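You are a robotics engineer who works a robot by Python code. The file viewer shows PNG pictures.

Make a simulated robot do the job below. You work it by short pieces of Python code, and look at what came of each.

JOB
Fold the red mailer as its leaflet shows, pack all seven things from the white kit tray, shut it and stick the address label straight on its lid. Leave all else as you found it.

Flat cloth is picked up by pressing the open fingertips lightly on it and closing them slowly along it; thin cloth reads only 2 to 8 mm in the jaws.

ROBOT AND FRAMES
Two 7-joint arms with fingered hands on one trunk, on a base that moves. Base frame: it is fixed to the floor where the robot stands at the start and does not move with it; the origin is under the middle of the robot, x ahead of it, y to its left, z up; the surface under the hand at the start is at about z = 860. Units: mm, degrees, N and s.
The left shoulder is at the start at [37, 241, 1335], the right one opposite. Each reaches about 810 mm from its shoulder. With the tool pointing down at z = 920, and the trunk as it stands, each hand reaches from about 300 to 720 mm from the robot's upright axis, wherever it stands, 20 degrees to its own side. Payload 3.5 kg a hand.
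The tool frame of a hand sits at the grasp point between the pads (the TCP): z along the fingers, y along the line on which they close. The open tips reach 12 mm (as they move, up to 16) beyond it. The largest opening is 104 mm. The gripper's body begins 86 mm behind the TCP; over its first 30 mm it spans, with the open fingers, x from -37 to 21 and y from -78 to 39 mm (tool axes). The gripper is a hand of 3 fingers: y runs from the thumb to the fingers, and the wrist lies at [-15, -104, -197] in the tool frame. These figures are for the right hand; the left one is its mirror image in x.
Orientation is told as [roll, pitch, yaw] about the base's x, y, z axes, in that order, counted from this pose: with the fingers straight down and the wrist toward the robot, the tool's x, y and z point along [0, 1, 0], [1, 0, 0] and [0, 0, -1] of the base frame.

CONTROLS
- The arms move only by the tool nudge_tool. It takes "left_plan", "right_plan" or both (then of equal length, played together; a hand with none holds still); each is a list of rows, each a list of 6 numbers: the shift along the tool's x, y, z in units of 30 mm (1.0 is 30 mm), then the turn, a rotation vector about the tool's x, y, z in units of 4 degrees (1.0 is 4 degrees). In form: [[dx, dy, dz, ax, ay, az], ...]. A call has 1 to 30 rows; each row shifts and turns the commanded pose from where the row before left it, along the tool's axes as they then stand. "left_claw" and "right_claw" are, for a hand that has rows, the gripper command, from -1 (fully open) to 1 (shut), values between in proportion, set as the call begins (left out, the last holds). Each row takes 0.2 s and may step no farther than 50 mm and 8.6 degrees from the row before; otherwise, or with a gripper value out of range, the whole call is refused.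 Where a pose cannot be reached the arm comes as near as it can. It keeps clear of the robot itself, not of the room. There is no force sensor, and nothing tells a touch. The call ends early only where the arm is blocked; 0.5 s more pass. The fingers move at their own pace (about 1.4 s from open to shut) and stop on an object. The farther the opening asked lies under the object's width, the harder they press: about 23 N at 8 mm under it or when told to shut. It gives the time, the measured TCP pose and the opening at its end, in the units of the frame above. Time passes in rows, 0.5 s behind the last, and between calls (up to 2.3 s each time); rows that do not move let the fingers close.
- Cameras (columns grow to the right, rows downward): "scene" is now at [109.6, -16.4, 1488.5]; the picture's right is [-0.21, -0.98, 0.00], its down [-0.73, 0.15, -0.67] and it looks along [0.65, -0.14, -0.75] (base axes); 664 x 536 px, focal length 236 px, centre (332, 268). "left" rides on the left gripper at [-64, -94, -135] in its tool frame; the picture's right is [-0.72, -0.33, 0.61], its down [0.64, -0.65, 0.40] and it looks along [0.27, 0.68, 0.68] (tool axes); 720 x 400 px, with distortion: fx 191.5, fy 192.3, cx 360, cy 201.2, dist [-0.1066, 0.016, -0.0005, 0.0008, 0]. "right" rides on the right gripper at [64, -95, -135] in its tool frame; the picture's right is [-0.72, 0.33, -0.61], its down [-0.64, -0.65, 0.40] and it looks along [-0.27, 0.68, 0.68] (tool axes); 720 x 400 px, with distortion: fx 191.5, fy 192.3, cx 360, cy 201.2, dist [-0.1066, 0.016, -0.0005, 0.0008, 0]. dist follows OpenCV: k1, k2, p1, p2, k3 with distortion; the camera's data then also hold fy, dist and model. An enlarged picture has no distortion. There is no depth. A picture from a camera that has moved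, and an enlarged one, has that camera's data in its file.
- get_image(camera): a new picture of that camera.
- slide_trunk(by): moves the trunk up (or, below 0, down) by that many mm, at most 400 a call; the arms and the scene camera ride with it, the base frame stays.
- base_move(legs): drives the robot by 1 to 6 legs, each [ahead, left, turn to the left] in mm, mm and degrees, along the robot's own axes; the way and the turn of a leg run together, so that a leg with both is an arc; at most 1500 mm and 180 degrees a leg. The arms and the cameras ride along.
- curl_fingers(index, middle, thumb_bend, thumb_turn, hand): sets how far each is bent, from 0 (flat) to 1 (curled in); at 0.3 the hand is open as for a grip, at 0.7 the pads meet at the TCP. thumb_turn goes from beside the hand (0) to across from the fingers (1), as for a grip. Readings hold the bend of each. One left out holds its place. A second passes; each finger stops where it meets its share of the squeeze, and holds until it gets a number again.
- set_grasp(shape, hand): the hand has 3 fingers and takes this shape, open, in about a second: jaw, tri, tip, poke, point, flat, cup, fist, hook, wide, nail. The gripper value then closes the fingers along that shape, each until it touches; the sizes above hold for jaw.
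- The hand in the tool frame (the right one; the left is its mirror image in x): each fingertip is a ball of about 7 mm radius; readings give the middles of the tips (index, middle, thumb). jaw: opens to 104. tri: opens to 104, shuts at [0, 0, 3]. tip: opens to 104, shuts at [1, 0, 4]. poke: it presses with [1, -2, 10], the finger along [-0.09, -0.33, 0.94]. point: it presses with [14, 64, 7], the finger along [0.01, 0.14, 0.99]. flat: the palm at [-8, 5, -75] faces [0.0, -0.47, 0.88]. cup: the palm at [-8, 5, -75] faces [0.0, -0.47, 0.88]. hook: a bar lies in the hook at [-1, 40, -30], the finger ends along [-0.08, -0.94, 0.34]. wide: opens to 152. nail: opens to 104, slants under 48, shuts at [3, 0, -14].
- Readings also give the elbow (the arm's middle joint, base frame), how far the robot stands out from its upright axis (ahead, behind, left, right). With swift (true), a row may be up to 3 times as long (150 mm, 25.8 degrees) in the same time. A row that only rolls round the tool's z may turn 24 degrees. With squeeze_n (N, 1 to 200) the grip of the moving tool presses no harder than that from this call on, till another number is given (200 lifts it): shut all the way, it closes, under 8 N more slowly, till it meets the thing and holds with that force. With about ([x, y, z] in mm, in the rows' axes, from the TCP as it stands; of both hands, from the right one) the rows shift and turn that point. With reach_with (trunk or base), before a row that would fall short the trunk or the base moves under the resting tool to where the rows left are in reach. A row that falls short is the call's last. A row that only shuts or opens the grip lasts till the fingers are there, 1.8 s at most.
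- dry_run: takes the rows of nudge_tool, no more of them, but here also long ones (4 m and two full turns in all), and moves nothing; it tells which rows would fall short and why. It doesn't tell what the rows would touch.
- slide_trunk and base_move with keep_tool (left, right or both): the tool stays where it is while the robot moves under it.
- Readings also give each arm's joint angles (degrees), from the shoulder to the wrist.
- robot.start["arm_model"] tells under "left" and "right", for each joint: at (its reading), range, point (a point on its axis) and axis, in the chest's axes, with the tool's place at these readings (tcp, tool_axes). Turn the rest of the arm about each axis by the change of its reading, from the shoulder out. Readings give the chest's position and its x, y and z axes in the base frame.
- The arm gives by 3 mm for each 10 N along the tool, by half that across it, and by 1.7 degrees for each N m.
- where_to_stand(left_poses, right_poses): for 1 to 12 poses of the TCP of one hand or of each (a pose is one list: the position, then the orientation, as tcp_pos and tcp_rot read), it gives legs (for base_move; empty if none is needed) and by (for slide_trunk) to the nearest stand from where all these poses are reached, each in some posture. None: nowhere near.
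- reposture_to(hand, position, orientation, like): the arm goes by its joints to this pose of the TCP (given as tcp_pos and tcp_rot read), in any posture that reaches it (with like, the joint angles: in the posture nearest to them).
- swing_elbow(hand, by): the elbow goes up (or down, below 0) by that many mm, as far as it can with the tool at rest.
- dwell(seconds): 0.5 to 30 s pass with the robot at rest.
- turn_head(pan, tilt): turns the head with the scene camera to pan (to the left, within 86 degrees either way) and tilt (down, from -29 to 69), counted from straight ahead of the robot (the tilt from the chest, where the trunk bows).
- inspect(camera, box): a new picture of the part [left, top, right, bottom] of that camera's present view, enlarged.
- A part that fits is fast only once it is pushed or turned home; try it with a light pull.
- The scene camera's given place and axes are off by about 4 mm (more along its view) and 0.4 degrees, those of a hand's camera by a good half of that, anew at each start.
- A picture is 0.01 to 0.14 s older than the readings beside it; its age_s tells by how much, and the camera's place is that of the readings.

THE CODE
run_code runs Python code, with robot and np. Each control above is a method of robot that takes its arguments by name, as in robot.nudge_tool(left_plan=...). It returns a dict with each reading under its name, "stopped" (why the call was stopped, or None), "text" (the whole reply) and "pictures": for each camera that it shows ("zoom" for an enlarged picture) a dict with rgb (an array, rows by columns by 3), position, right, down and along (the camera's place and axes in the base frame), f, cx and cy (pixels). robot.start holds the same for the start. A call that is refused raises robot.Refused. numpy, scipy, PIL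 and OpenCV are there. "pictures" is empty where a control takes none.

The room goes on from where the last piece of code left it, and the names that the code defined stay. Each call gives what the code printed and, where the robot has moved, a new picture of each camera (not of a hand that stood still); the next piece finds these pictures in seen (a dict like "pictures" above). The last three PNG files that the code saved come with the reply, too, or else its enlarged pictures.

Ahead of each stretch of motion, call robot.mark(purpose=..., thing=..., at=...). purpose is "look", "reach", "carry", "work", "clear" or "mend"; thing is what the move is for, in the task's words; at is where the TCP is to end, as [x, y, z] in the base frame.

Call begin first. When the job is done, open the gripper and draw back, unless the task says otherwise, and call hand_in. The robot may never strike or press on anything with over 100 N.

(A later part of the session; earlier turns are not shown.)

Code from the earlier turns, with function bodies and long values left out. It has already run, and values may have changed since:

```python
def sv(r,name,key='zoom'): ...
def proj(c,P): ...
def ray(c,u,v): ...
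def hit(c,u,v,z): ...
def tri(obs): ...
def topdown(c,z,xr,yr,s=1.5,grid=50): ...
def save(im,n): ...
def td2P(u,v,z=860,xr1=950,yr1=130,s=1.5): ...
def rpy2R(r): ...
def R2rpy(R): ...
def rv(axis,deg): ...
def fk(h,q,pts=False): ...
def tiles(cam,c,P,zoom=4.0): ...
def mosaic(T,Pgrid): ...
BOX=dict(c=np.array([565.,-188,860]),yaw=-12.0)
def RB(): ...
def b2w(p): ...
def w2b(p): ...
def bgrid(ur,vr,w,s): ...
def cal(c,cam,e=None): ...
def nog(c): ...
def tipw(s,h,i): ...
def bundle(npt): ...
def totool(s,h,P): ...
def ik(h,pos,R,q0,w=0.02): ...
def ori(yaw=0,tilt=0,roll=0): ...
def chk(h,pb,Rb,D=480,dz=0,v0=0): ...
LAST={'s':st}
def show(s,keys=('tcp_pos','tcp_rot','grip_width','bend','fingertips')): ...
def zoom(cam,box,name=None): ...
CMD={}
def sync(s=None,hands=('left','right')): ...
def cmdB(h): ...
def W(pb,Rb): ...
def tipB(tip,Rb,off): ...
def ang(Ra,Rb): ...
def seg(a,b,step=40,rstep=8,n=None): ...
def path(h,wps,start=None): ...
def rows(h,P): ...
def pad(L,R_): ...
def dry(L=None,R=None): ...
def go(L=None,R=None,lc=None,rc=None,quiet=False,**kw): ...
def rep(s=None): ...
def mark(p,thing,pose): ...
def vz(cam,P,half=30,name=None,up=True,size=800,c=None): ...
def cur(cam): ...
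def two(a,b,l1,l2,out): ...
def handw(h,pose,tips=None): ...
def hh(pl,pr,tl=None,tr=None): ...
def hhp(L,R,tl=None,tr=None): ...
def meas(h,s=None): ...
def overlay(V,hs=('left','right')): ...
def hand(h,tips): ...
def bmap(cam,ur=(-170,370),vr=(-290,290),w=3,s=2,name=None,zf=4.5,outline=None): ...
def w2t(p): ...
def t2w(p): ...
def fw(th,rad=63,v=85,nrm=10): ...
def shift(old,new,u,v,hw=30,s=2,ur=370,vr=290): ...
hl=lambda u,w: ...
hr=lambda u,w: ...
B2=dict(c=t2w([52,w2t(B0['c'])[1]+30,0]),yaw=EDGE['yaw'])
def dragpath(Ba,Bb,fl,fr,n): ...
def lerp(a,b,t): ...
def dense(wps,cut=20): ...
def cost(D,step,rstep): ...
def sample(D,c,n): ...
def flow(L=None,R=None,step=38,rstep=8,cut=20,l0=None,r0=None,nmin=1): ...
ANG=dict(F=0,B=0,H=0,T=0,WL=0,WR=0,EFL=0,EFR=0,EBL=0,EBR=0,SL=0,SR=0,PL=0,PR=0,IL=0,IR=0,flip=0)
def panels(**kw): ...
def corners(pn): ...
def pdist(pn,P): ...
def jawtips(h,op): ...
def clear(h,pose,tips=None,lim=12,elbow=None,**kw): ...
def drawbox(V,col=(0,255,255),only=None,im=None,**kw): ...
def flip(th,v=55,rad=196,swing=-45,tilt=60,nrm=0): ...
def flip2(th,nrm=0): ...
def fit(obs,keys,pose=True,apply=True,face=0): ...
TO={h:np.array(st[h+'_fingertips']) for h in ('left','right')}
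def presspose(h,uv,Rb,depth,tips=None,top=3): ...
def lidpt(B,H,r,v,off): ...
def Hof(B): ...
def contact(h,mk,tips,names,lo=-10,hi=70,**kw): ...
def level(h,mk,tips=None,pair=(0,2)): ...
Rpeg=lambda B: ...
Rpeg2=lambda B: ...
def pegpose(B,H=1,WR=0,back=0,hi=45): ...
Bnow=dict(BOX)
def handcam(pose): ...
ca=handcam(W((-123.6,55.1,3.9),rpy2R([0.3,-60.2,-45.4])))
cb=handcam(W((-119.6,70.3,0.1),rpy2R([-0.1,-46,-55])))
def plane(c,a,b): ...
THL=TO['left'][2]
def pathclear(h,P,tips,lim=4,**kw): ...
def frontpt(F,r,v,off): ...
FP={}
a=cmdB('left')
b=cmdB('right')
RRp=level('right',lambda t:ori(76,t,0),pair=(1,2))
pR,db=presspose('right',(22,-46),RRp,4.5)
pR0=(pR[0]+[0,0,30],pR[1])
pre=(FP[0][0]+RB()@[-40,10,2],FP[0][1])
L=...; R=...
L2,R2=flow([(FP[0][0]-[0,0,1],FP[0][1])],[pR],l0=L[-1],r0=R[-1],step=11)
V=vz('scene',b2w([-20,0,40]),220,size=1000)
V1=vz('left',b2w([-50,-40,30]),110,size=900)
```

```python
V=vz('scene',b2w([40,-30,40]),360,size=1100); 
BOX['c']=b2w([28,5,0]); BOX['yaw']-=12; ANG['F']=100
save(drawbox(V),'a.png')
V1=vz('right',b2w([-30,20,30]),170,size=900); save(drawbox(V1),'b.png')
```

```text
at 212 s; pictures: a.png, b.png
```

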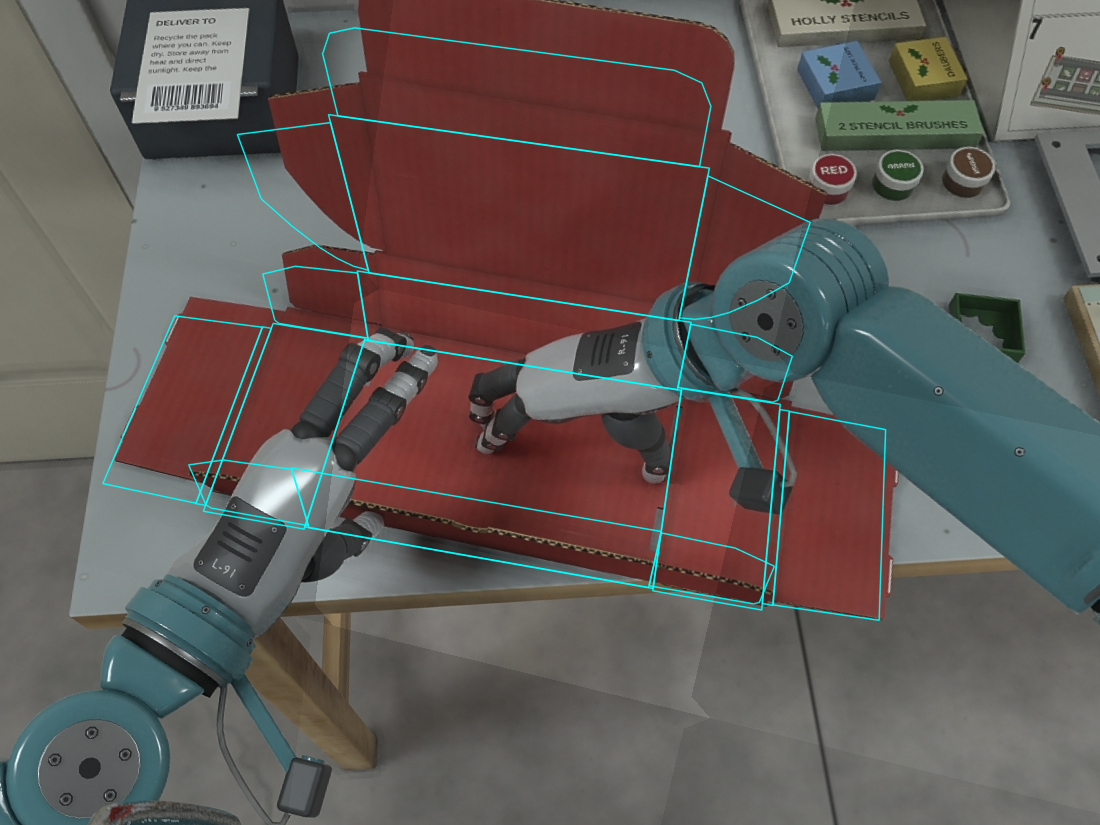

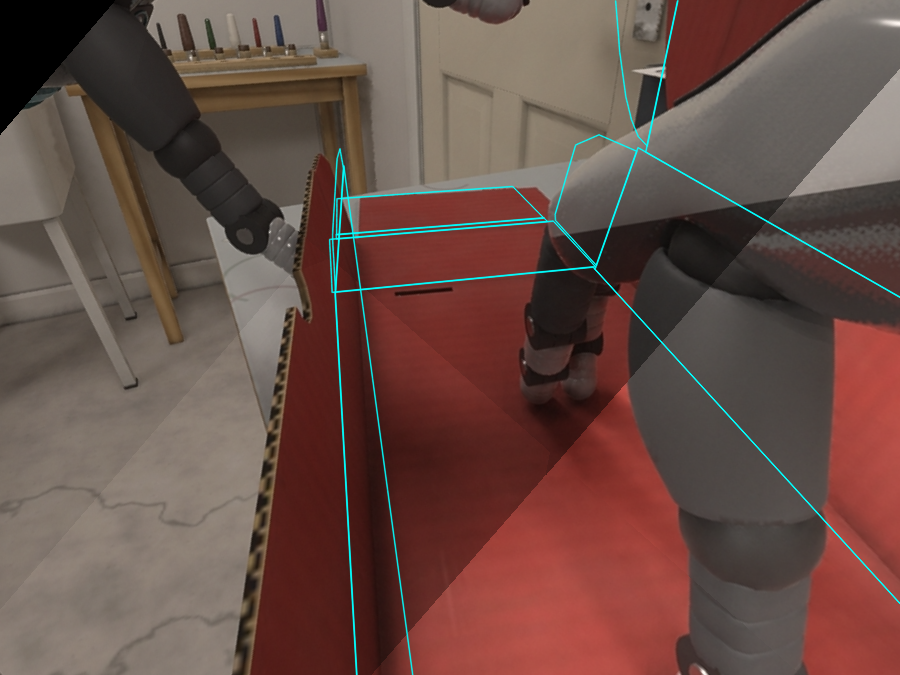

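```python
ANG['F']=80
fit([(V,'innerL',(66.5,-68.5),(115,460)),(V,'innerL',(66.5,68.5),(191,297)),(V,'innerR',(66.5,-68.5),(886,620)),(V,'wingL',(59.5,117.5),(270,97)),(V,'lid',(144,104.6),(360,72)),(V,'lid',(144,-104.6),(730,132)),(V,'earBL',(69.5,52),(283,253)),(V,'earFR',(69.5,52),(762,597)),(V,'earFL',(69.5,52),(193,475)),(V,'front',(68.7,11),(453,523)),(V,'front',(68.7,-11),(492,531)),
 (V1,'floor',(34.4,109.3,1.5),(424,292)),(V1,'front',(68.7,-11),(291,312)),(V1,'innerL',(66.5,68.5),(537,187))],['F','B','H'])
save(drawbox(V),'a.png'); save(drawbox(V1),'b.png'); rep(); print(w2t(BOX['c']),BOX['yaw'])
```

```text
shift [ 9.4 -5.3 -1.8] {'F': 76.7, 'B': 74.1, 'H': 8.6} res [1.3 0.9 1.7 0.8 1.2 0.4 0.4 8.1 2.2 0.9 2.  1.2 0.8 0.7]
t 188.3 stopped None
L B [-58.1  53.5  93.7] rpy [ -0.1 -51.9 -16.3] err [-0.5  1.2 -0.3] [-0.   0.1 -0.1] w 94.9 jaw [0.3, 0.3, 0.38, 0.97] q [  1  41 -59 112 -90 -36 113]
   tips [[-5.7, 58.0, 2.9], [11.1, 59.2, 3.7], [0.2, -57.5, 0.7]] B [[-23.2, 37.3, 137.6], [-17.1, 53.1, 138.0], [-91.6, 63.5, 48.0]]
R B [ -0.  -46.   14.9] rpy [-0.5 -1.2 89.7] err [ 3.3 -0.1  5.4] [ 0.3 -0.5 -0.1] w 94.6 jaw [0.3, 0.3, 0.38, 0.97] q [ 32  21 -53  86  58 -59 -40]
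   tips [[5.8, 59.0, 3.0], [-11.5, 58.5, 3.7], [1.5, -55.1, 2.1]] B [[-5.5, 13.0, 13.1], [11.8, 12.5, 12.5], [-1.8, -101.1, 11.6]]
[103.9  11.5   0. ] -22.229444592274042
at 212 s; pictures: a.png, b.png
```

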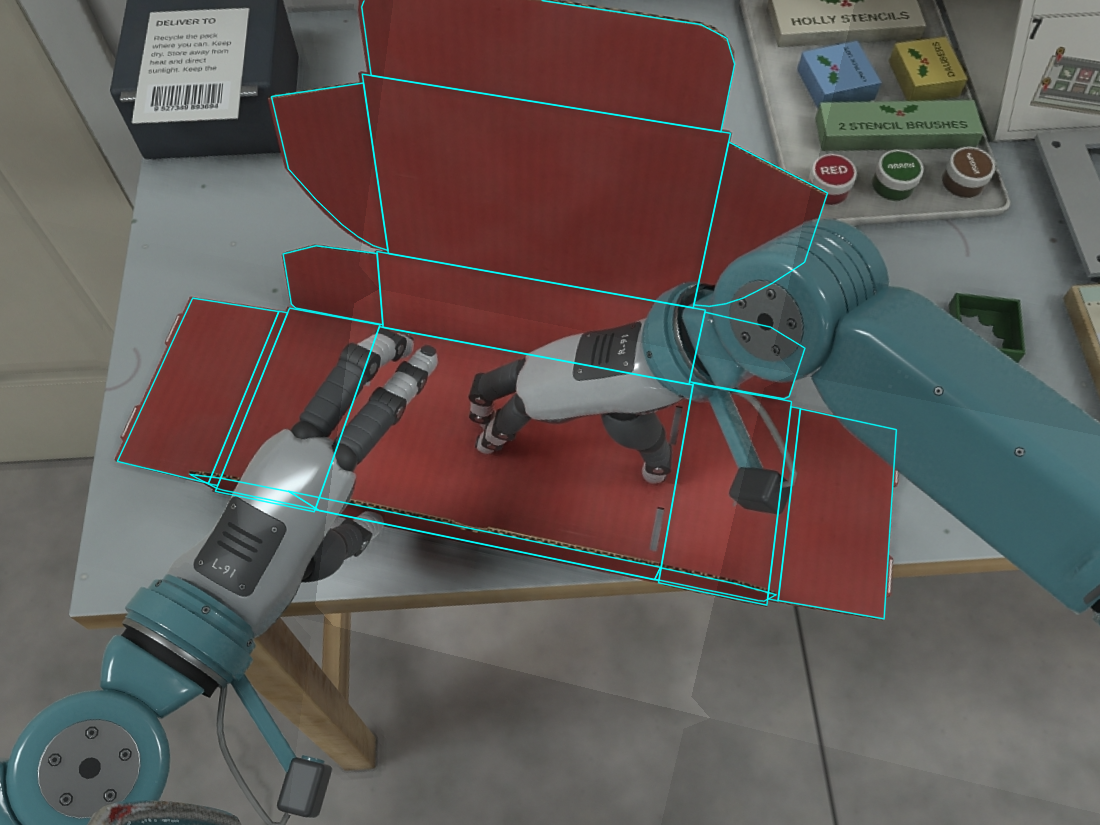

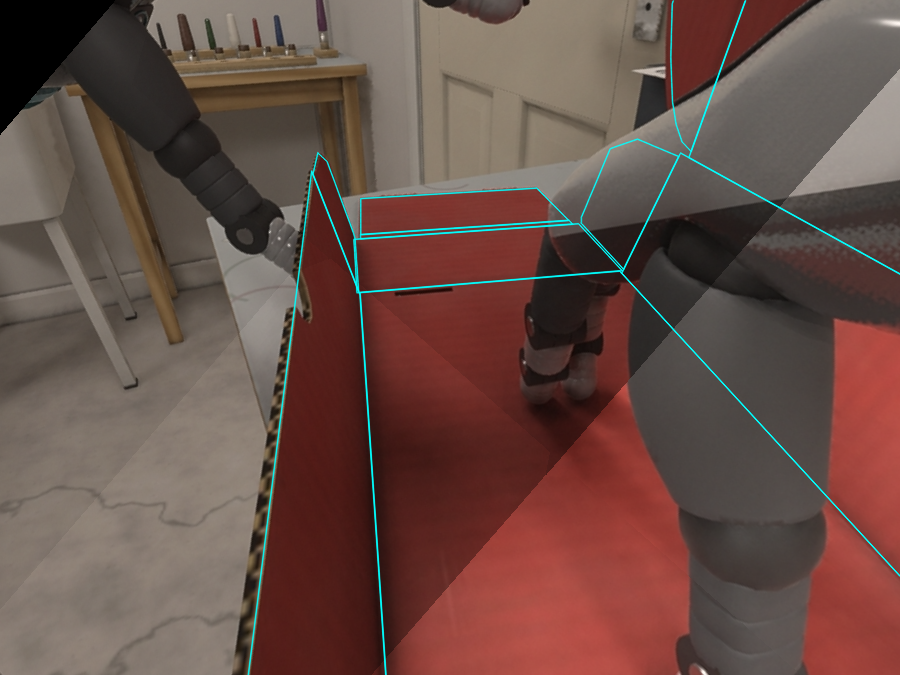

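```python
RRp=level('right',lambda t:ori(84,t,0),pair=(1,2))
for vR,vL,yw,tl_ in ((-5,22,-15,66),(-5,22,-25,70),(-12,22,-10,70),(0,22,-20,74)):
    pR,db=presspose('right',(26,vR),RRp,7)
    out=[]
    for F in (77,110,140):
        Rb=ori(yw,np.interp(F,[77,140],[tl_-8,tl_])); mk=lambda off: tipB(frontpt(F,61,vL,off),Rb,THL)
        off=contact('left',mk,TO['left'],['front'],hi=40,F=F); p=mk(off); out.append((hh(p,pR,TO['left'],TO['right']),clear('left',p,TO['left'],lim=6,F=F)))
    print(vR,vL,yw,tl_,out,clear('right',pR,TO['right'],lim=12,F=142))
```

```text
-5 22 -15 66 [((45.9, 'indextip', 'palm'), {'front:thumbtip': 0.9}), ((31.7, 'indextip', 'palm'), {'front:thumbtip': 0.9}), ((16.4, 'indextip', 'palm'), {'front:thumbtip': 0.9})] {'floor:index': 10.9, 'floor:indextip': -4.9, 'floor:middle': 8.5, 'floor:middletip': -7.0, 'floor:thumbtip': -7.3, 'table:thumbtip': -4.3}
-5 22 -25 70 [((54.0, 'middletip', 'palm'), {'front:thumbtip': 0.9}), ((38.2, 'indextip', 'palm'), {'front:thumbtip': 0.9}), ((19.8, 'indextip', 'palm'), {'front:thumbtip': 0.9})] {'floor:index': 10.9, 'floor:indextip': -4.9, 'floor:middle': 8.5, 'floor:middletip': -7.0, 'floor:thumbtip': -7.3, 'table:thumbtip': -4.3}
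-12 22 -10 70 [((57.5, 'indextip', 'palm'), {'front:thumbtip': 0.9}), ((44.0, 'indextip', 'palm'), {'front:thumbtip': 0.9}), ((28.4, 'indextip', 'palm'), {'front:thumbtip': 0.9})] {'floor:index': 10.9, 'floor:indextip': -4.9, 'floor:middle': 8.5, 'floor:middletip': -7.0, 'floor:thumbtip': -7.3, 'table:thumbtip': -4.3}
0 22 -20 74 [((59.9, 'indextip', 'palm'), {'front:thumbtip': 0.9}), ((43.5, 'indextip', 'palm'), {'front:thumbtip': 0.9}), ((24.6, 'indextip', 'palm'), {'front:thumbtip': 0.9})] {'floor:index': 10.9, 'floor:indextip': -4.9, 'floor:middle': 8.5, 'floor:middletip': -7.0, 'floor:thumbtip': -7.3, 'table:thumbtip': -4.3}
at 212 s; pictures: none, as the robot has not moved
```

```python
pR,db=presspose('right',(26,0),RRp,7)
def fpose(F,v=22,r=61,yaw=-20):
    Rb=ori(yaw,np.interp(F,[77,140],[65,74])); mk=lambda off: tipB(frontpt(F,r,v,off),Rb,THL)
    return mk(contact('left',mk,TO['left'],['front'],hi=40,F=F))
a=CMD['left']; b=CMD['right']
u1=lerp(fpose(62,v=62,r=54),(fpose(62,v=62,r=54)[0],a[1]),0.0)
L1=flow([fpose(60,v=58,r=53),fpose(44,v=48,r=54)],None,step=12,rstep=5)[0]
L2,R2=flow([fpose(42,v=24,r=57)],[(b[0]+[0,0,14],b[1]),(pR[0]+[0,0,16],pR[1]),(pR[0]+[0,0,6],pR[1])],l0=L1[-1],step=18,cut=6)
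L3=[L2[-1]]*2+[fpose(F,r=r_) for F,r_ in ((52,58),(63,60),(75,61),(87,61),(99,61),(110,61),(120,61),(128,61),(135,61),(140,61))]
L=L1+L2+L3; R=[b]*len(L1)+R2+[pR]
print(len(L),hhp(L,R,TO['left'],TO['right'])); t=dry(L,R)
mark('mend','red mailer front wall',L[-1])
s=go(L,R)
V=vz('scene',b2w([-20,0,40]),220,size=1000); save(drawbox(V,F=140),'b.png')
V1=vz('left',b2w([-50,-60,30]),110,size=900); save(drawbox(V1,F=140),'a.png')
```

```text
22 (24.6, 'indextip', 'palm', 21)
every row is in reach
left fingertips at the last pose, as now bent (base frame): [[500.0, -145.0, 1021.0], [513.0, -133.0, 1021.0], [479.0, -118.0, 911.0]]
right fingertips at the last pose, as now bent (base frame): [[550.0, -108.0, 864.0], [565.0, -116.0, 863.0], [500.0, -211.0, 864.0]]
t 219.1 stopped None
L B [-20.9  17.5 107.4] rpy [ -0.5 -73.7 -19.5] err [-0.2  0.8  1.3] [-0.   0.3  0. ] w 99.7 jaw [0.3, 0.3, 0.2, 0.97] q [  13   30  -70   88 -122  -55  145]
   tips [[-5.7, 58.0, 2.9], [11.1, 59.2, 3.7], [-0.3, -54.0, 2.2]] B [[-4.9, 5.7, 162.3], [1.9, 21.2, 163.2], [-33.3, 21.5, 55.0]]
R B [28.2  0.5 12.5] rpy [-0.5 -1.6 83.8] err [2.2 0.5 5.5] [ 0.6 -0.6 -0.2] w 98.5 jaw [0.3, 0.29, 0.34, 0.97] q [ 36  12 -53  75  54 -56 -36]
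   tips [[5.8, 59.0, 3.0], [-11.3, 61.4, 3.5], [-0.5, -59.8, 0.5]] B [[28.8, 59.8, 11.1], [46.0, 60.4, 10.8], [22.3, -59.0, 10.3]]
at 219 s; pictures: scene, right, left, b.png, a.png
```

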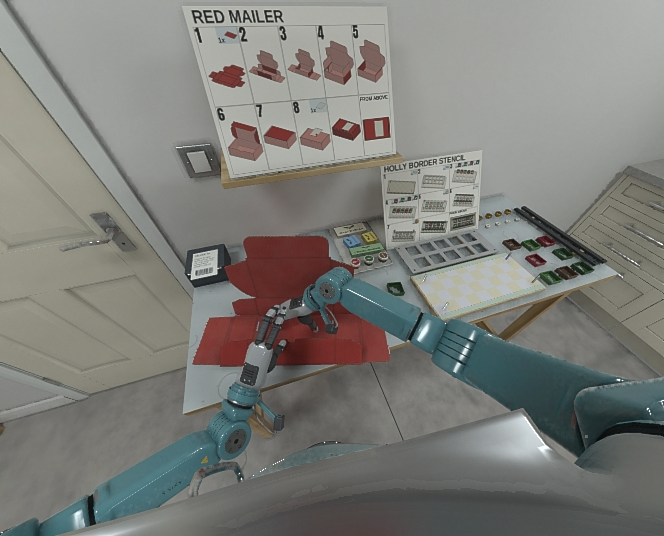

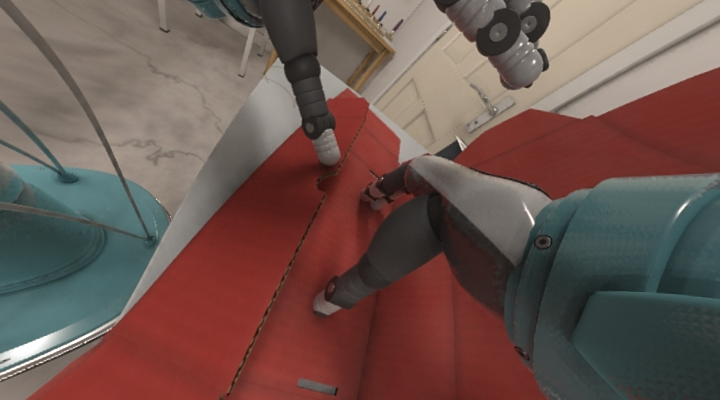

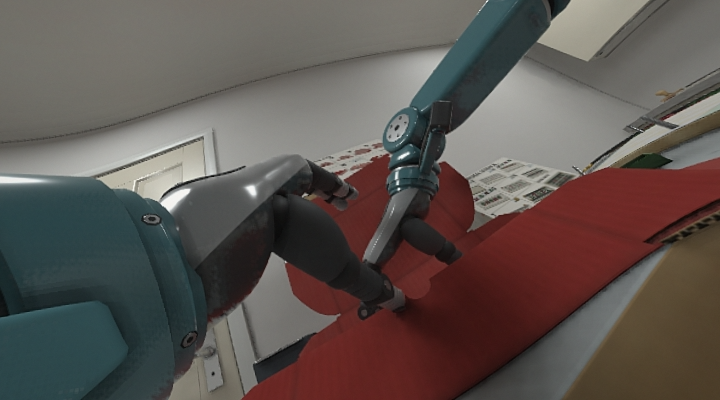

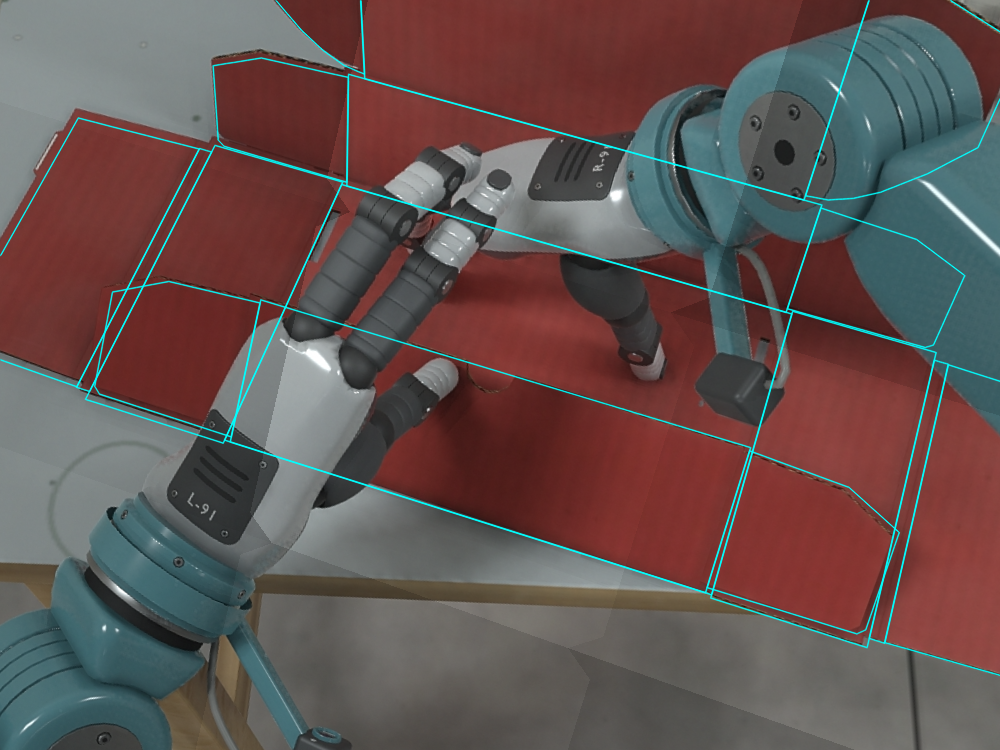

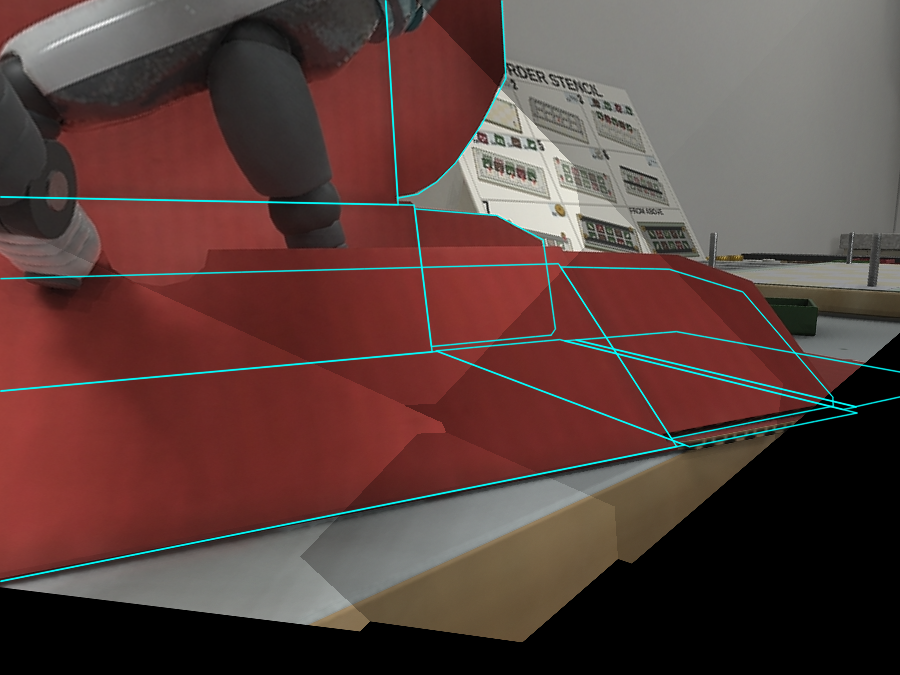

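```python
mark('work','red mailer front wall',fpose(148,r=59))
s=go([fpose(145,r=59),fpose(149,r=58)])
LAST['s']=robot.dwell(seconds=18)
V1=vz('left',b2w([-50,-60,30]),110,size=900); save(drawbox(V1,F=145),'a.png'); V1a=V1
s=go([fpose(F,r=57) for F in (142,130,117,104,91,78,66)])
V=vz('scene',b2w([-20,0,40]),260,size=1000); save(drawbox(V,F=80),'b.png')
V1=vz('right',b2w([-50,60,30]),130,size=900); save(drawbox(V1,F=80),'c.png')
```

```text
t 220.3 stopped None
L B [-18.5  16.9 102.6] rpy [ -0.8 -73.7 -19. ] err [-2.2  0.2  4.8] [-0.1  0.4  0.3] w 99.7 jaw [0.3, 0.3, 0.32, 0.98] q [  14   29  -70   86 -122  -56  146]
   tips [[-5.7, 58.0, 2.9], [11.1, 59.2, 3.7], [-0.1, -54.7, 2.8]] B [[-2.4, 5.3, 157.5], [4.3, 20.8, 158.3], [-30.5, 20.9, 49.3]]
R B [28.3  0.6 12.5] rpy [-0.6 -1.7 83.8] err [2.3 0.6 5.5] [ 0.7 -0.7 -0.2] w 96.8 jaw [0.3, 0.29, 0.35, 0.98] q [ 36  12 -53  75  54 -56 -36]
   tips [[5.8, 59.0, 3.0], [-10.4, 60.1, 3.9], [0.6, -58.8, 1.4]] B [[28.9, 60.0, 11.2], [45.2, 59.4, 10.5], [21.4, -57.7, 9.4]]
t 246.6 stopped None
L B [-86.5  14.  103.2] rpy [ -0.4 -65.2 -19.6] err [-1.   0.3  0.1] [-0.2 -0.1  0.1] w 102.0 jaw [0.3, 0.3, 0.32, 0.97] q [   2   37  -68  103 -116  -49  132]
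   tips [[-5.7, 58.0, 2.9], [11.1, 59.2, 3.7], [0.4, -59.9, 2.1]] B [[-63.0, -0.4, 154.7], [-56.1, 15.0, 155.4], [-108.2, 22.2, 47.9]]
R B [27.9  0.8 13.6] rpy [-0.4 -1.5 84.4] err [1.9 0.8 6.6] [ 0.6 -0.5  0.4] w 94.1 jaw [0.3, 0.3, 0.38, 0.97] q [ 36  12 -53  75  54 -56 -36]
   tips [[5.8, 59.0, 3.0], [-11.1, 58.8, 4.1], [1.3, -56.4, 1.3]] B [[27.9, 60.2, 12.1], [44.7, 58.3, 11.1], [21.2, -55.1, 10.8]]
at 257 s; pictures: scene, right, left, a.png, b.png, c.png
```

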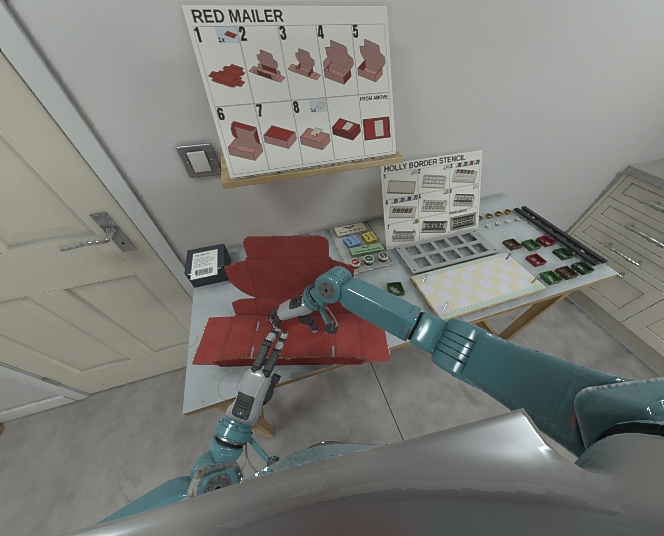

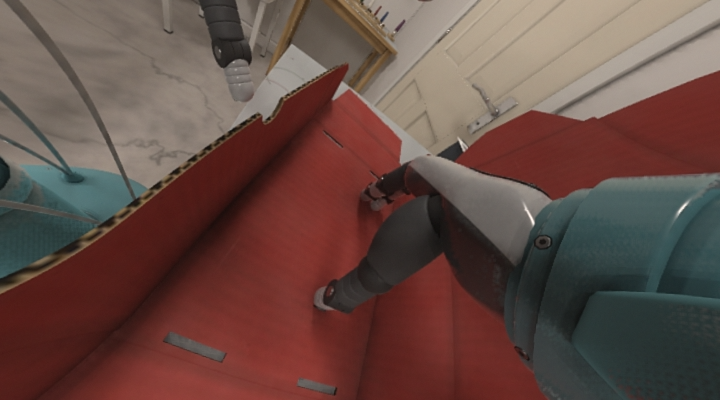

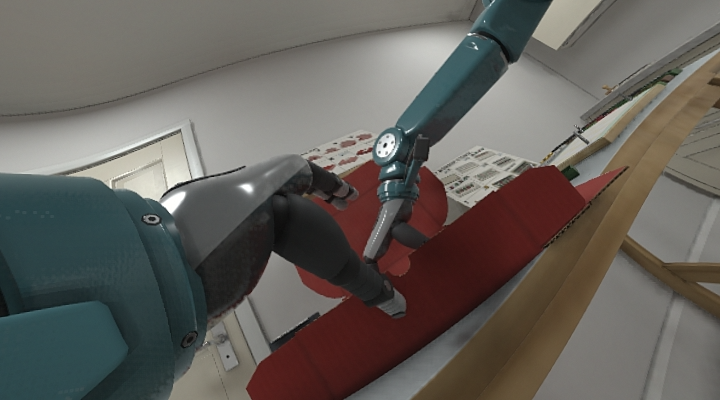

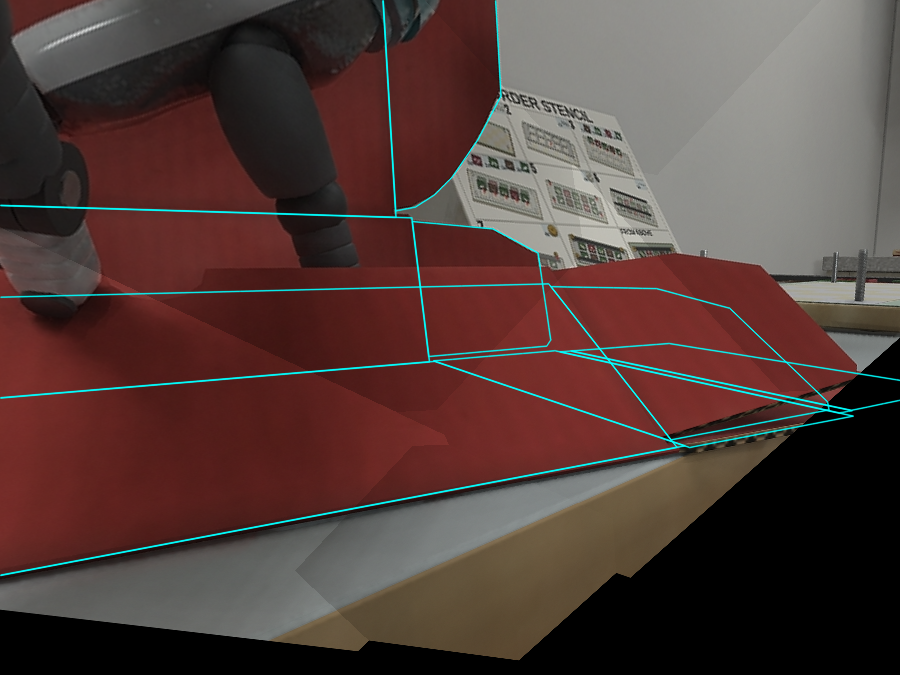

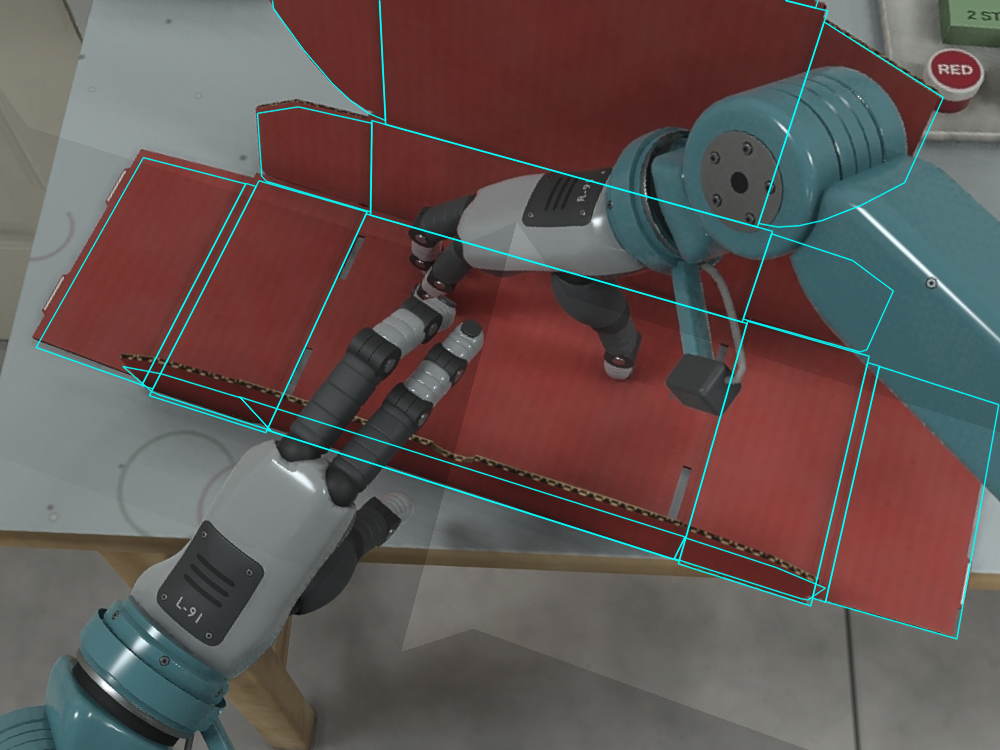

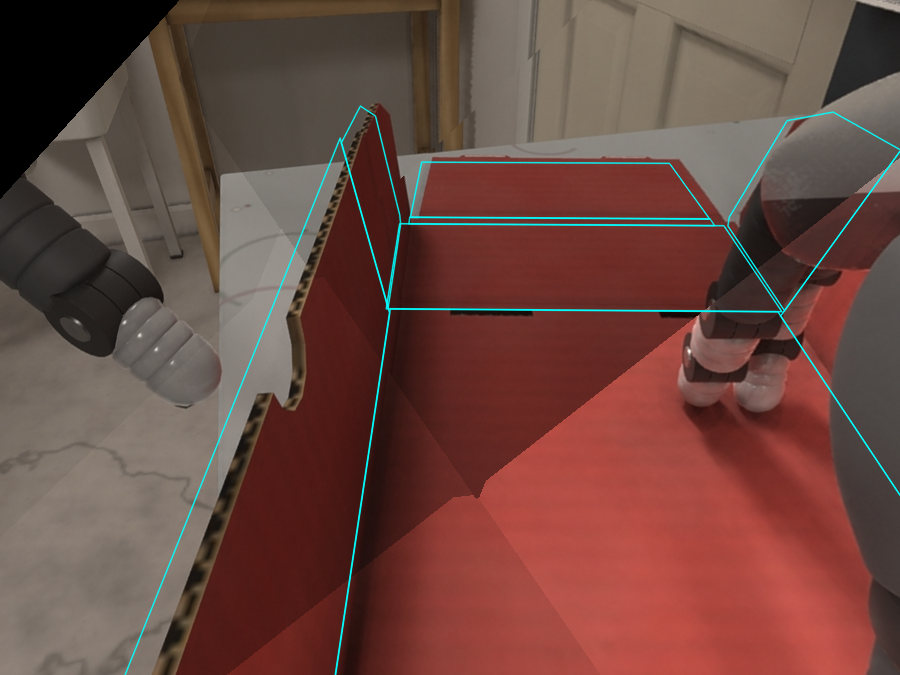

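```python
ANG['F']=85
fit([(V,'innerL',(66.5,-68.5),(33,339)),(V,'innerL',(66.5,68.5),(141,150)),(V,'innerR',(66.5,-68.5),(957,638)),(V,'wingR',(59.5,117.5),(943,95)),(V,'lid',(144,-104.6),(826,4)),(V,'earBL',(69.5,52),(256,107)),(V,'earBL',(44,64.5),(298,101)),(V,'earFR',(69.5,52),(818,580)),(V,'earFL',(69.5,52),(121,356)),(V,'front',(68.7,-11),(476,458)),
 (V1,'floor',(34.4,109.3,1.5),(492,313)),(V1,'front',(68.7,-11),(264,396)),(V1,'front',(68.7,11),(294,316)),(V1,'innerL',(66.5,68.5),(680,160)),(V,'floor',(34.4,-109.3,1.5),(680,492))],['F','B','H','EFL','EFR'])
save(drawbox(V),'a.png'); save(drawbox(V1),'b.png'); print(w2t(BOX['c']),BOX['yaw'], w2b([96.8,-87,860]))
for k in ('innerL','outerL','outerR','innerR'): print(k,w2t(b2w(corners(panels()[k])))[:,:2].round(0).tolist())
```

```text
shift [ 2.7  2.3 -0.5] {'F': 82.4, 'B': 75.2, 'H': 6.6, 'EFL': -1.4, 'EFR': -0.4} res [1.4 1.9 3.1 1.3 0.6 0.6 0.3 0.8 0.2 0.7 1.  0.8 0.4 1.5 0.4]
[107.1  12.9   0. ] -22.776296543203845 [-402.3  -99.8    0. ]
innerL [[94.0, 217.0], [115.0, 280.0], [247.0, 241.0], [230.0, 176.0]]
outerL [[68.0, 145.0], [88.0, 212.0], [232.0, 169.0], [212.0, 102.0]]
outerR [[2.0, -76.0], [-18.0, -143.0], [126.0, -186.0], [146.0, -119.0]]
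innerR [[-16.0, -151.0], [-32.0, -215.0], [99.0, -254.0], [120.0, -191.0]]
at 257 s; pictures: a.png, b.png
```

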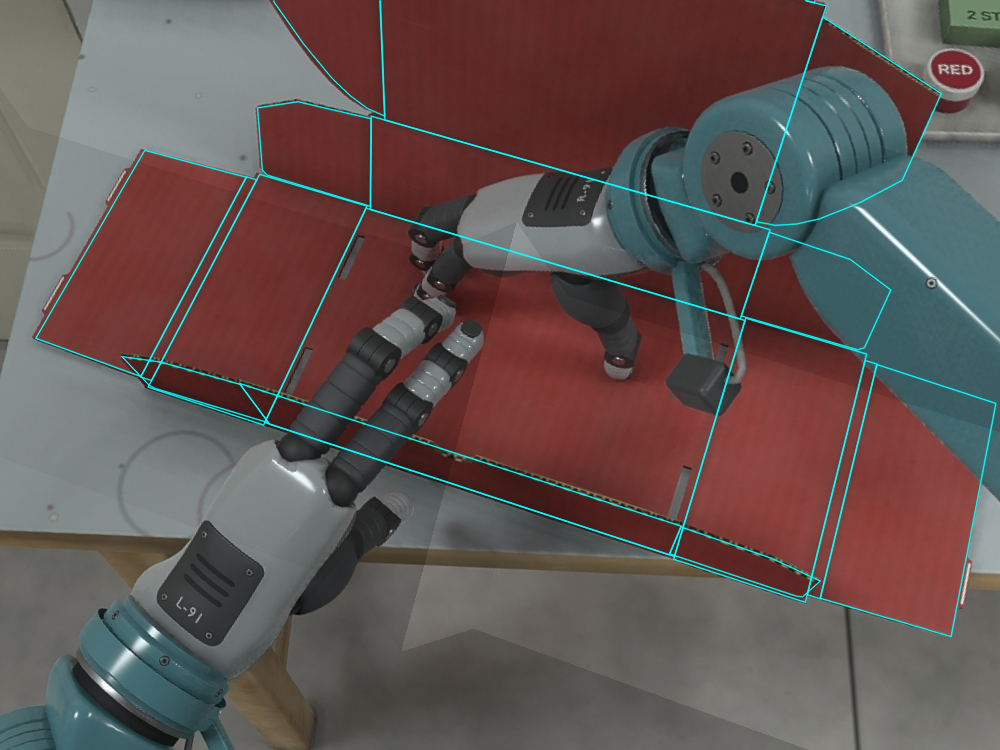

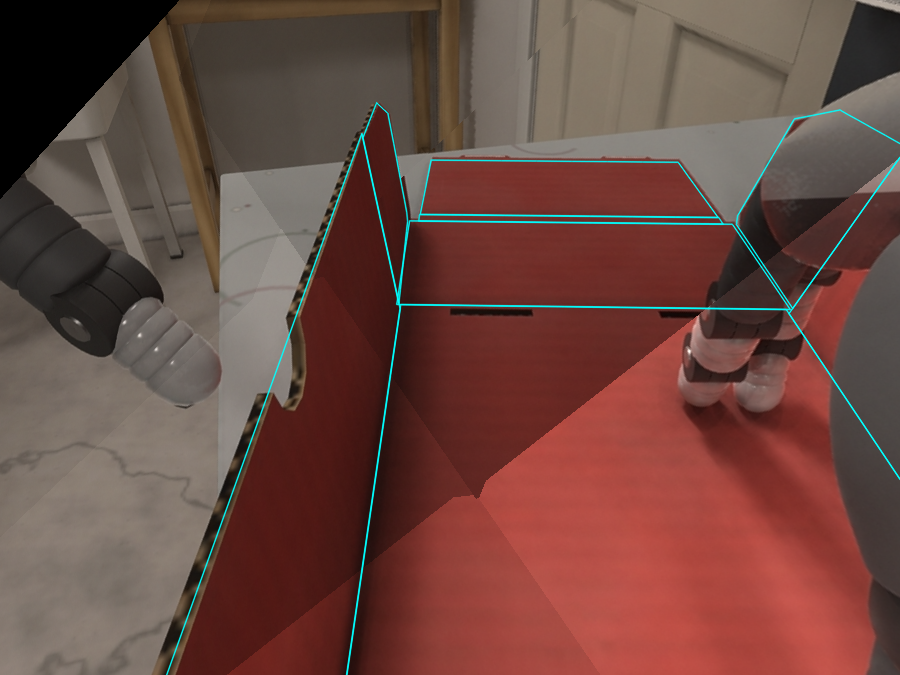

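```python
def widetips(h,op):
    y=op/2+7.5; m=1 if h=='right' else -1; z=np.interp(op,[0,30,68,104,128,152],[3.8,4.5,4.2,2.8,-4,-13.5])
    return np.array([[6.3*m,y,z],[-11*m,y,z+.5],[0,-y,z-.8]])
def earplan(h):
    sg=1 if h=='left' else -1
    O=lambda yaw: ori(sg*yaw,0,-sg*55); tw=widetips(h,152)
    P=dict(hov=tipB((-104,sg*185,92),O(14),tw[2]),p1=tipB((-101,sg*167,36),O(14),tw[2]),p2=tipB((-70,sg*166,36),O(14),tw[2]),p3=tipB((-67,sg*163,36),O(0),tw[2]))
    C=[]
    for uc,v,op in ((13,163,130),(8,160,108),(5,153,86),(3,143,64),(2,130,58),(2,116,58),(2,103,58),(2,93,58)):
        t=widetips(h,op); C.append((tipB((uc,sg*v,38),O(0),(t[0]+t[2])/2),op))
    D=[]
    for uc,v,op in ((2,85,76),(2,77,94),(2,71,98)):
        t=widetips(h,op); D.append((tipB((uc,sg*v,38),O(0),(t[0]+t[2])/2),op))
    return P,C,D
def earangles(h,pose,tips,F,B,E0=(0,0)):
    S_='L' if h=='left' else 'R'; nm,P,r=handw(h,pose,tips); Pb=w2b(P); out=[]
    for k,key,e0 in (('earF','EF',E0[0]),('earB','EB',E0[1])):
        for E in np.arange(e0,180,1.):
            d=pdist(panels(**{key+S_:E,'F':F,'B':B})[k+S_],Pb)-r
            if d.min()>=0: break
        pn=panels(**{key+S_:E,'F':F,'B':B})[k+S_]; i=d.argmin(); (o,dd,ax,n),_=pn
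        out.append((E,nm[i],round(float(d.min())),'s',round(float((Pb[i]-o)@dd)),'r',round(float((Pb[i]-o)@ax)),'side',round(float((Pb[i]-o)@n))))
    return out
P,C,D=earplan('left'); tw=widetips('left',152)
for k,p in P.items(): print(k,clear('left',p,tw,lim=8))
E0=(10,0)
for (p,op),(F,B) in zip([(P['p3'],152)]+C+D,[(88,78),(90,82),(90,83),(88,81),(85,78),(83,76),(79,72),(76,69),(74,67),(72,65),(71,64),(70,63)]):
    e=earangles('left',p,widetips('left',op),F,B,E0); E0=(e[0][0],e[1][0]); print(op,e,{k:v for k,v in clear('left',p,widetips('left',op),lim=8,F=F,B=B).items() if 'ear' not in k})
```

```text
hov {}
p1 {}
p2 {'earFL:thumb': -2.4, 'earFL:thumbtip': -2.4}
p3 {'earFL:thumb': 4.7, 'earFL:thumbtip': 2.3, 'earBL:index': -7.2, 'earBL:indextip': -3.9, 'earBL:middle': -5.1, 'earBL:middletip': -1.0}
152 [(np.float64(21.0), 'thumbtip', 1, 's', 50, 'r', 34, 'side', -11), (np.float64(17.0), 'index', 0, 's', 69, 'r', 56, 'side', -11)] {}
130 [(np.float64(26.0), 'thumbtip', 0, 's', 53, 'r', 34, 'side', -10), (np.float64(17.0), 'index', 1, 's', 76, 'r', 57, 'side', -8)] {}
108 [(np.float64(34.0), 'thumbtip', 1, 's', 52, 'r', 34, 'side', -11), (np.float64(24.0), 'index', 0, 's', 68, 'r', 53, 'side', -11)] {}
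86 [(np.float64(47.0), 'thumbtip', 1, 's', 50, 'r', 33, 'side', -11), (np.float64(44.0), 'indextip', 0, 's', 44, 'r', 36, 'side', -9)] {}
64 [(np.float64(63.0), 'thumbtip', 1, 's', 50, 'r', 31, 'side', -11), (np.float64(65.0), 'indextip', 0, 's', 47, 'r', 32, 'side', -9)] {}
58 [(np.float64(79.0), 'thumbtip', 1, 's', 46, 'r', 29, 'side', -11), (np.float64(82.0), 'indextip', 0, 's', 45, 'r', 29, 'side', -9)] {}
58 [(np.float64(96.0), 'thumbtip', 0, 's', 44, 'r', 26, 'side', -10), (np.float64(100.0), 'indextip', 0, 's', 45, 'r', 26, 'side', -9)] {}
58 [(np.float64(112.0), 'thumbtip', 0, 's', 46, 'r', 24, 'side', -10), (np.float64(115.0), 'indextip', 0, 's', 47, 'r', 24, 'side', -9)] {}
58 [(np.float64(123.0), 'thumbtip', 1, 's', 49, 'r', 22, 'side', -11), (np.float64(125.0), 'indextip', 1, 's', 52, 'r', 22, 'side', -9)] {}
76 [(np.float64(136.0), 'thumbtip', 0, 's', 46, 'r', 23, 'side', -11), (np.float64(137.0), 'indextip', 0, 's', 49, 'r', 24, 'side', -9)] {}
94 [(np.float64(150.0), 'thumbtip', 0, 's', 45, 'r', 25, 'side', -10), (np.float64(151.0), 'middletip', 0, 's', 37, 'r', 14, 'side', -9)] {}
98 [(np.float64(155.0), 'thumbtip', 0, 's', 48, 'r', 26, 'side', -10), (np.float64(157.0), 'middletip', 0, 's', 41, 'r', 15, 'side', -9)] {}
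at 257 s; pictures: none, as the robot has not moved
```

```python
RRp=level('right',lambda t:ori(80,t,0),pair=(1,2)); pR,db=presspose('right',(12,-42),RRp,6)
a=cmdB('left'); b=CMD['right']
L,R=flow([W((-95,95,135),ori(-15,42,-22)),P['hov']],[(b[0]+[0,0,16],b[1]),(pR[0]+[0,0,18],pR[1]),pR],cut=15)
L2=flow([P['p1'],P['p2'],P['p3']],None,l0=L[-1],step=14,rstep=4,cut=7)[0]
print(len(L),len(L2),pathclear('left',L,tw,lim=10),hhp(L+L2+[c[0] for c in C+D],R,tw,TO['right']))
print({k:v for k,v in clear('right',pR,TO['right'],lim=15,F=92,B=85,EFL=130,EBL=130).items() if 'floor' not in k})
t=dry(L+L2+[c[0] for c in (C+D)[::3]],R)
if 'every row is in reach' in t:
    mark('reach','red mailer left ears',P['p3'])
    LAST['s']=robot.set_grasp(shape='wide',hand='left')
    s=go(L+L2,R)
    V=vz('scene',b2w([0,120,40]),200,size=1000); save(drawbox(V,EFL=20,EBL=15),'a.png')
    V1=vz('right',b2w([0,140,40]),130,size=900); save(drawbox(V1,EFL=20,EBL=15),'b.png')
```

```text
10 10 {} (78.2, 'indextip', 'middle', 30)
{'wingR:wrist': 8.5, 'outerR:thumbtip': 7.0, 'table:thumbtip': -3.3}
every row is in reach
left fingertips at the last pose, as now bent (base frame): [[591.0, -104.0, 900.0], [596.0, -96.0, 886.0], [485.0, -54.0, 897.0]]
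right fingertips at the last pose, as now bent (base frame): [[528.0, -142.0, 865.0], [542.0, -151.0, 864.0], [470.0, -242.0, 865.0]]
t 265.3 stopped None
L B [ 18.  151.9  29. ] rpy [-55.3  -0.1   0.2] err [1.5 0.7 1.2] [-0.3 -0.1  0.2] w 152.1 wide [0.14, 0.16, 0.0, 1.0] q [ 34  43 -63  69 -37  30 145]
   tips [[-5.9, 82.6, -15.3], [12.2, 82.8, -13.5], [0.6, -83.3, -15.7]] B [[100.6, 161.4, 42.7], [100.8, 170.2, 26.8], [-65.3, 164.9, 37.3]]
R B [ 12.9 -43.9  13. ] rpy [-0.3 -1.8 80.1] err [ 0.9 -1.9  5. ] [ 0.8 -0.5  0.1] w 96.9 jaw [0.3, 0.3, 0.35, 0.98] q [ 31  20 -51  86  51 -56 -29]
   tips [[5.8, 59.0, 3.0], [-11.1, 58.8, 4.1], [0.5, -59.2, 0.9]] B [[17.4, 15.3, 11.8], [34.0, 12.2, 10.8], [2.3, -102.1, 10.2]]
at 276 s; pictures: scene, right, left, a.png, b.png
```

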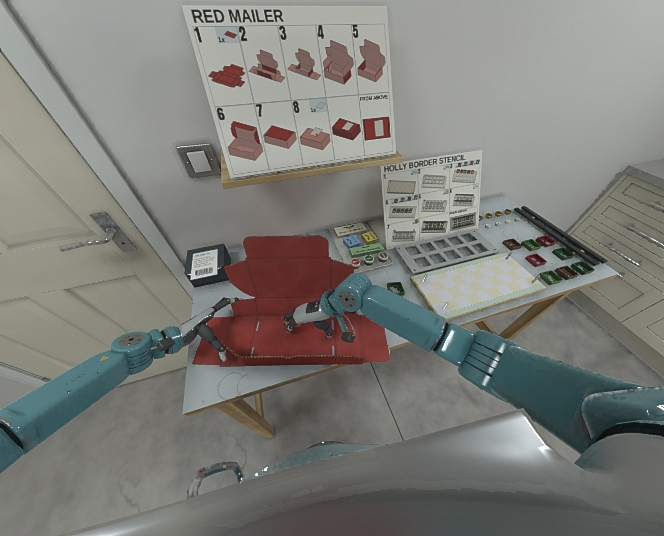

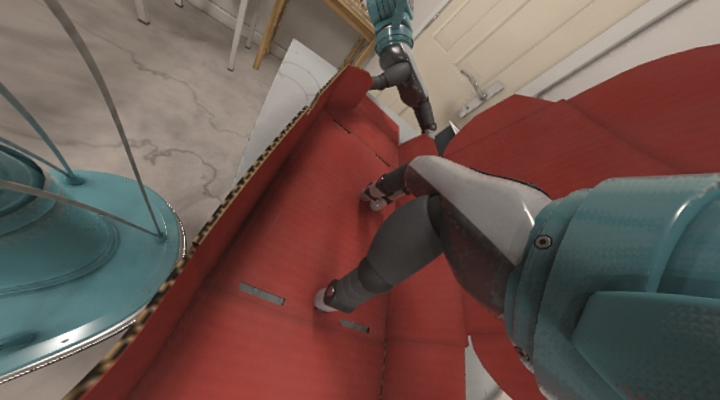

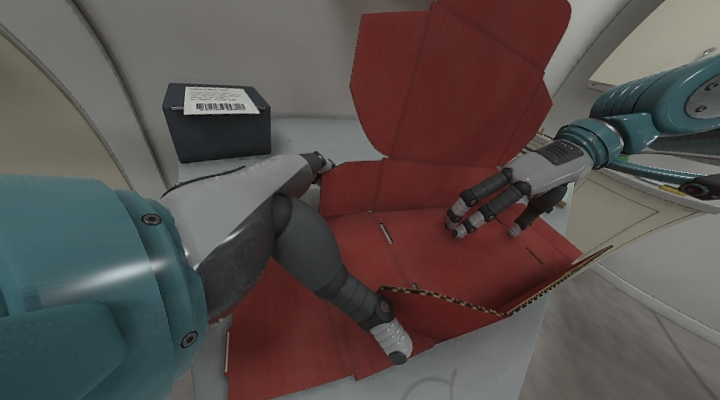

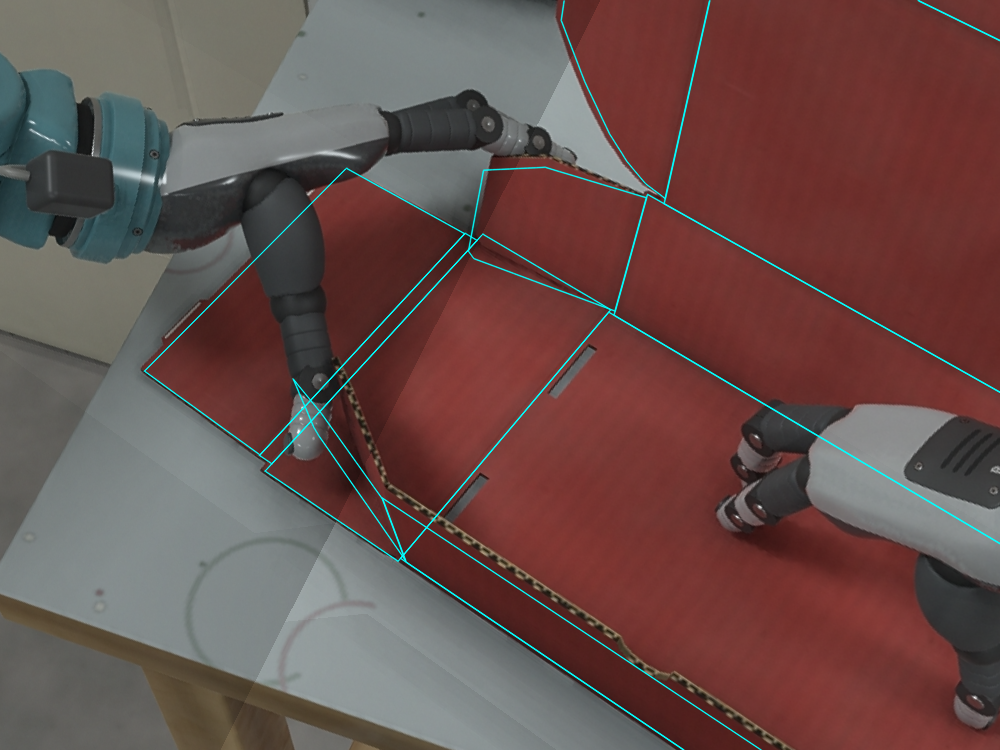

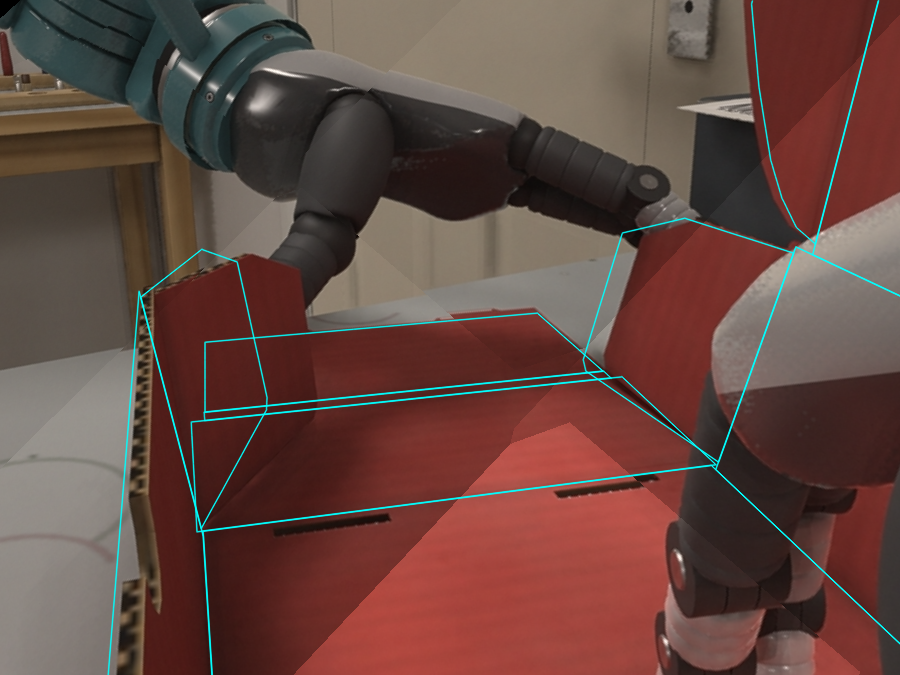

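```python
up=lambda p,d:(p[0]+[0,0,d],p[1])
mark('work','red mailer left ears',D[-1][0])
s=go([C[0][0],C[2][0],C[3][0]]+[up(c[0],d) for c,d in zip(C[4:],(1,2,3,4))],lc=1-2*60/152)
V=vz('scene',b2w([0,80,40]),180,size=1000); save(drawbox(V,EFL=123,EBL=123,F=76,B=69),'a.png')
V1=vz('left',b2w([0,90,40]),120,size=900); save(drawbox(V1,EFL=123,EBL=123,F=76,B=69),'b.png')
```

```text
t 278.6 stopped None
L B [  2.9 103.5  43.2] rpy [-55.   -0.2   0.9] err [0.9 5.5 1.6] [ 0.  -0.2  0.9] w 88.9 wide [0.33, 0.39, 0.37, 0.99] q [ 35  46 -70  83 -40  16 152]
   tips [[-3.0, 56.7, 1.0], [10.9, 47.3, 5.1], [0.8, -44.6, 3.1]] B [[59.6, 101.8, 45.3], [50.2, 106.3, 31.5], [-41.7, 100.7, 40.6]]
R B [ 14.9 -43.2  13. ] rpy [-0.3 -1.6 80. ] err [ 2.9 -1.2  5. ] [ 0.6 -0.4 -0. ] w 94.1 jaw [0.3, 0.31, 0.38, 0.97] q [ 31  20 -51  87  51 -56 -29]
   tips [[5.8, 59.0, 3.0], [-12.3, 57.2, 2.7], [0.4, -56.7, 0.9]] B [[19.5, 16.0, 11.6], [37.0, 11.1, 12.0], [4.7, -98.9, 10.5]]
at 291 s; pictures: scene, left, a.png, b.png
```

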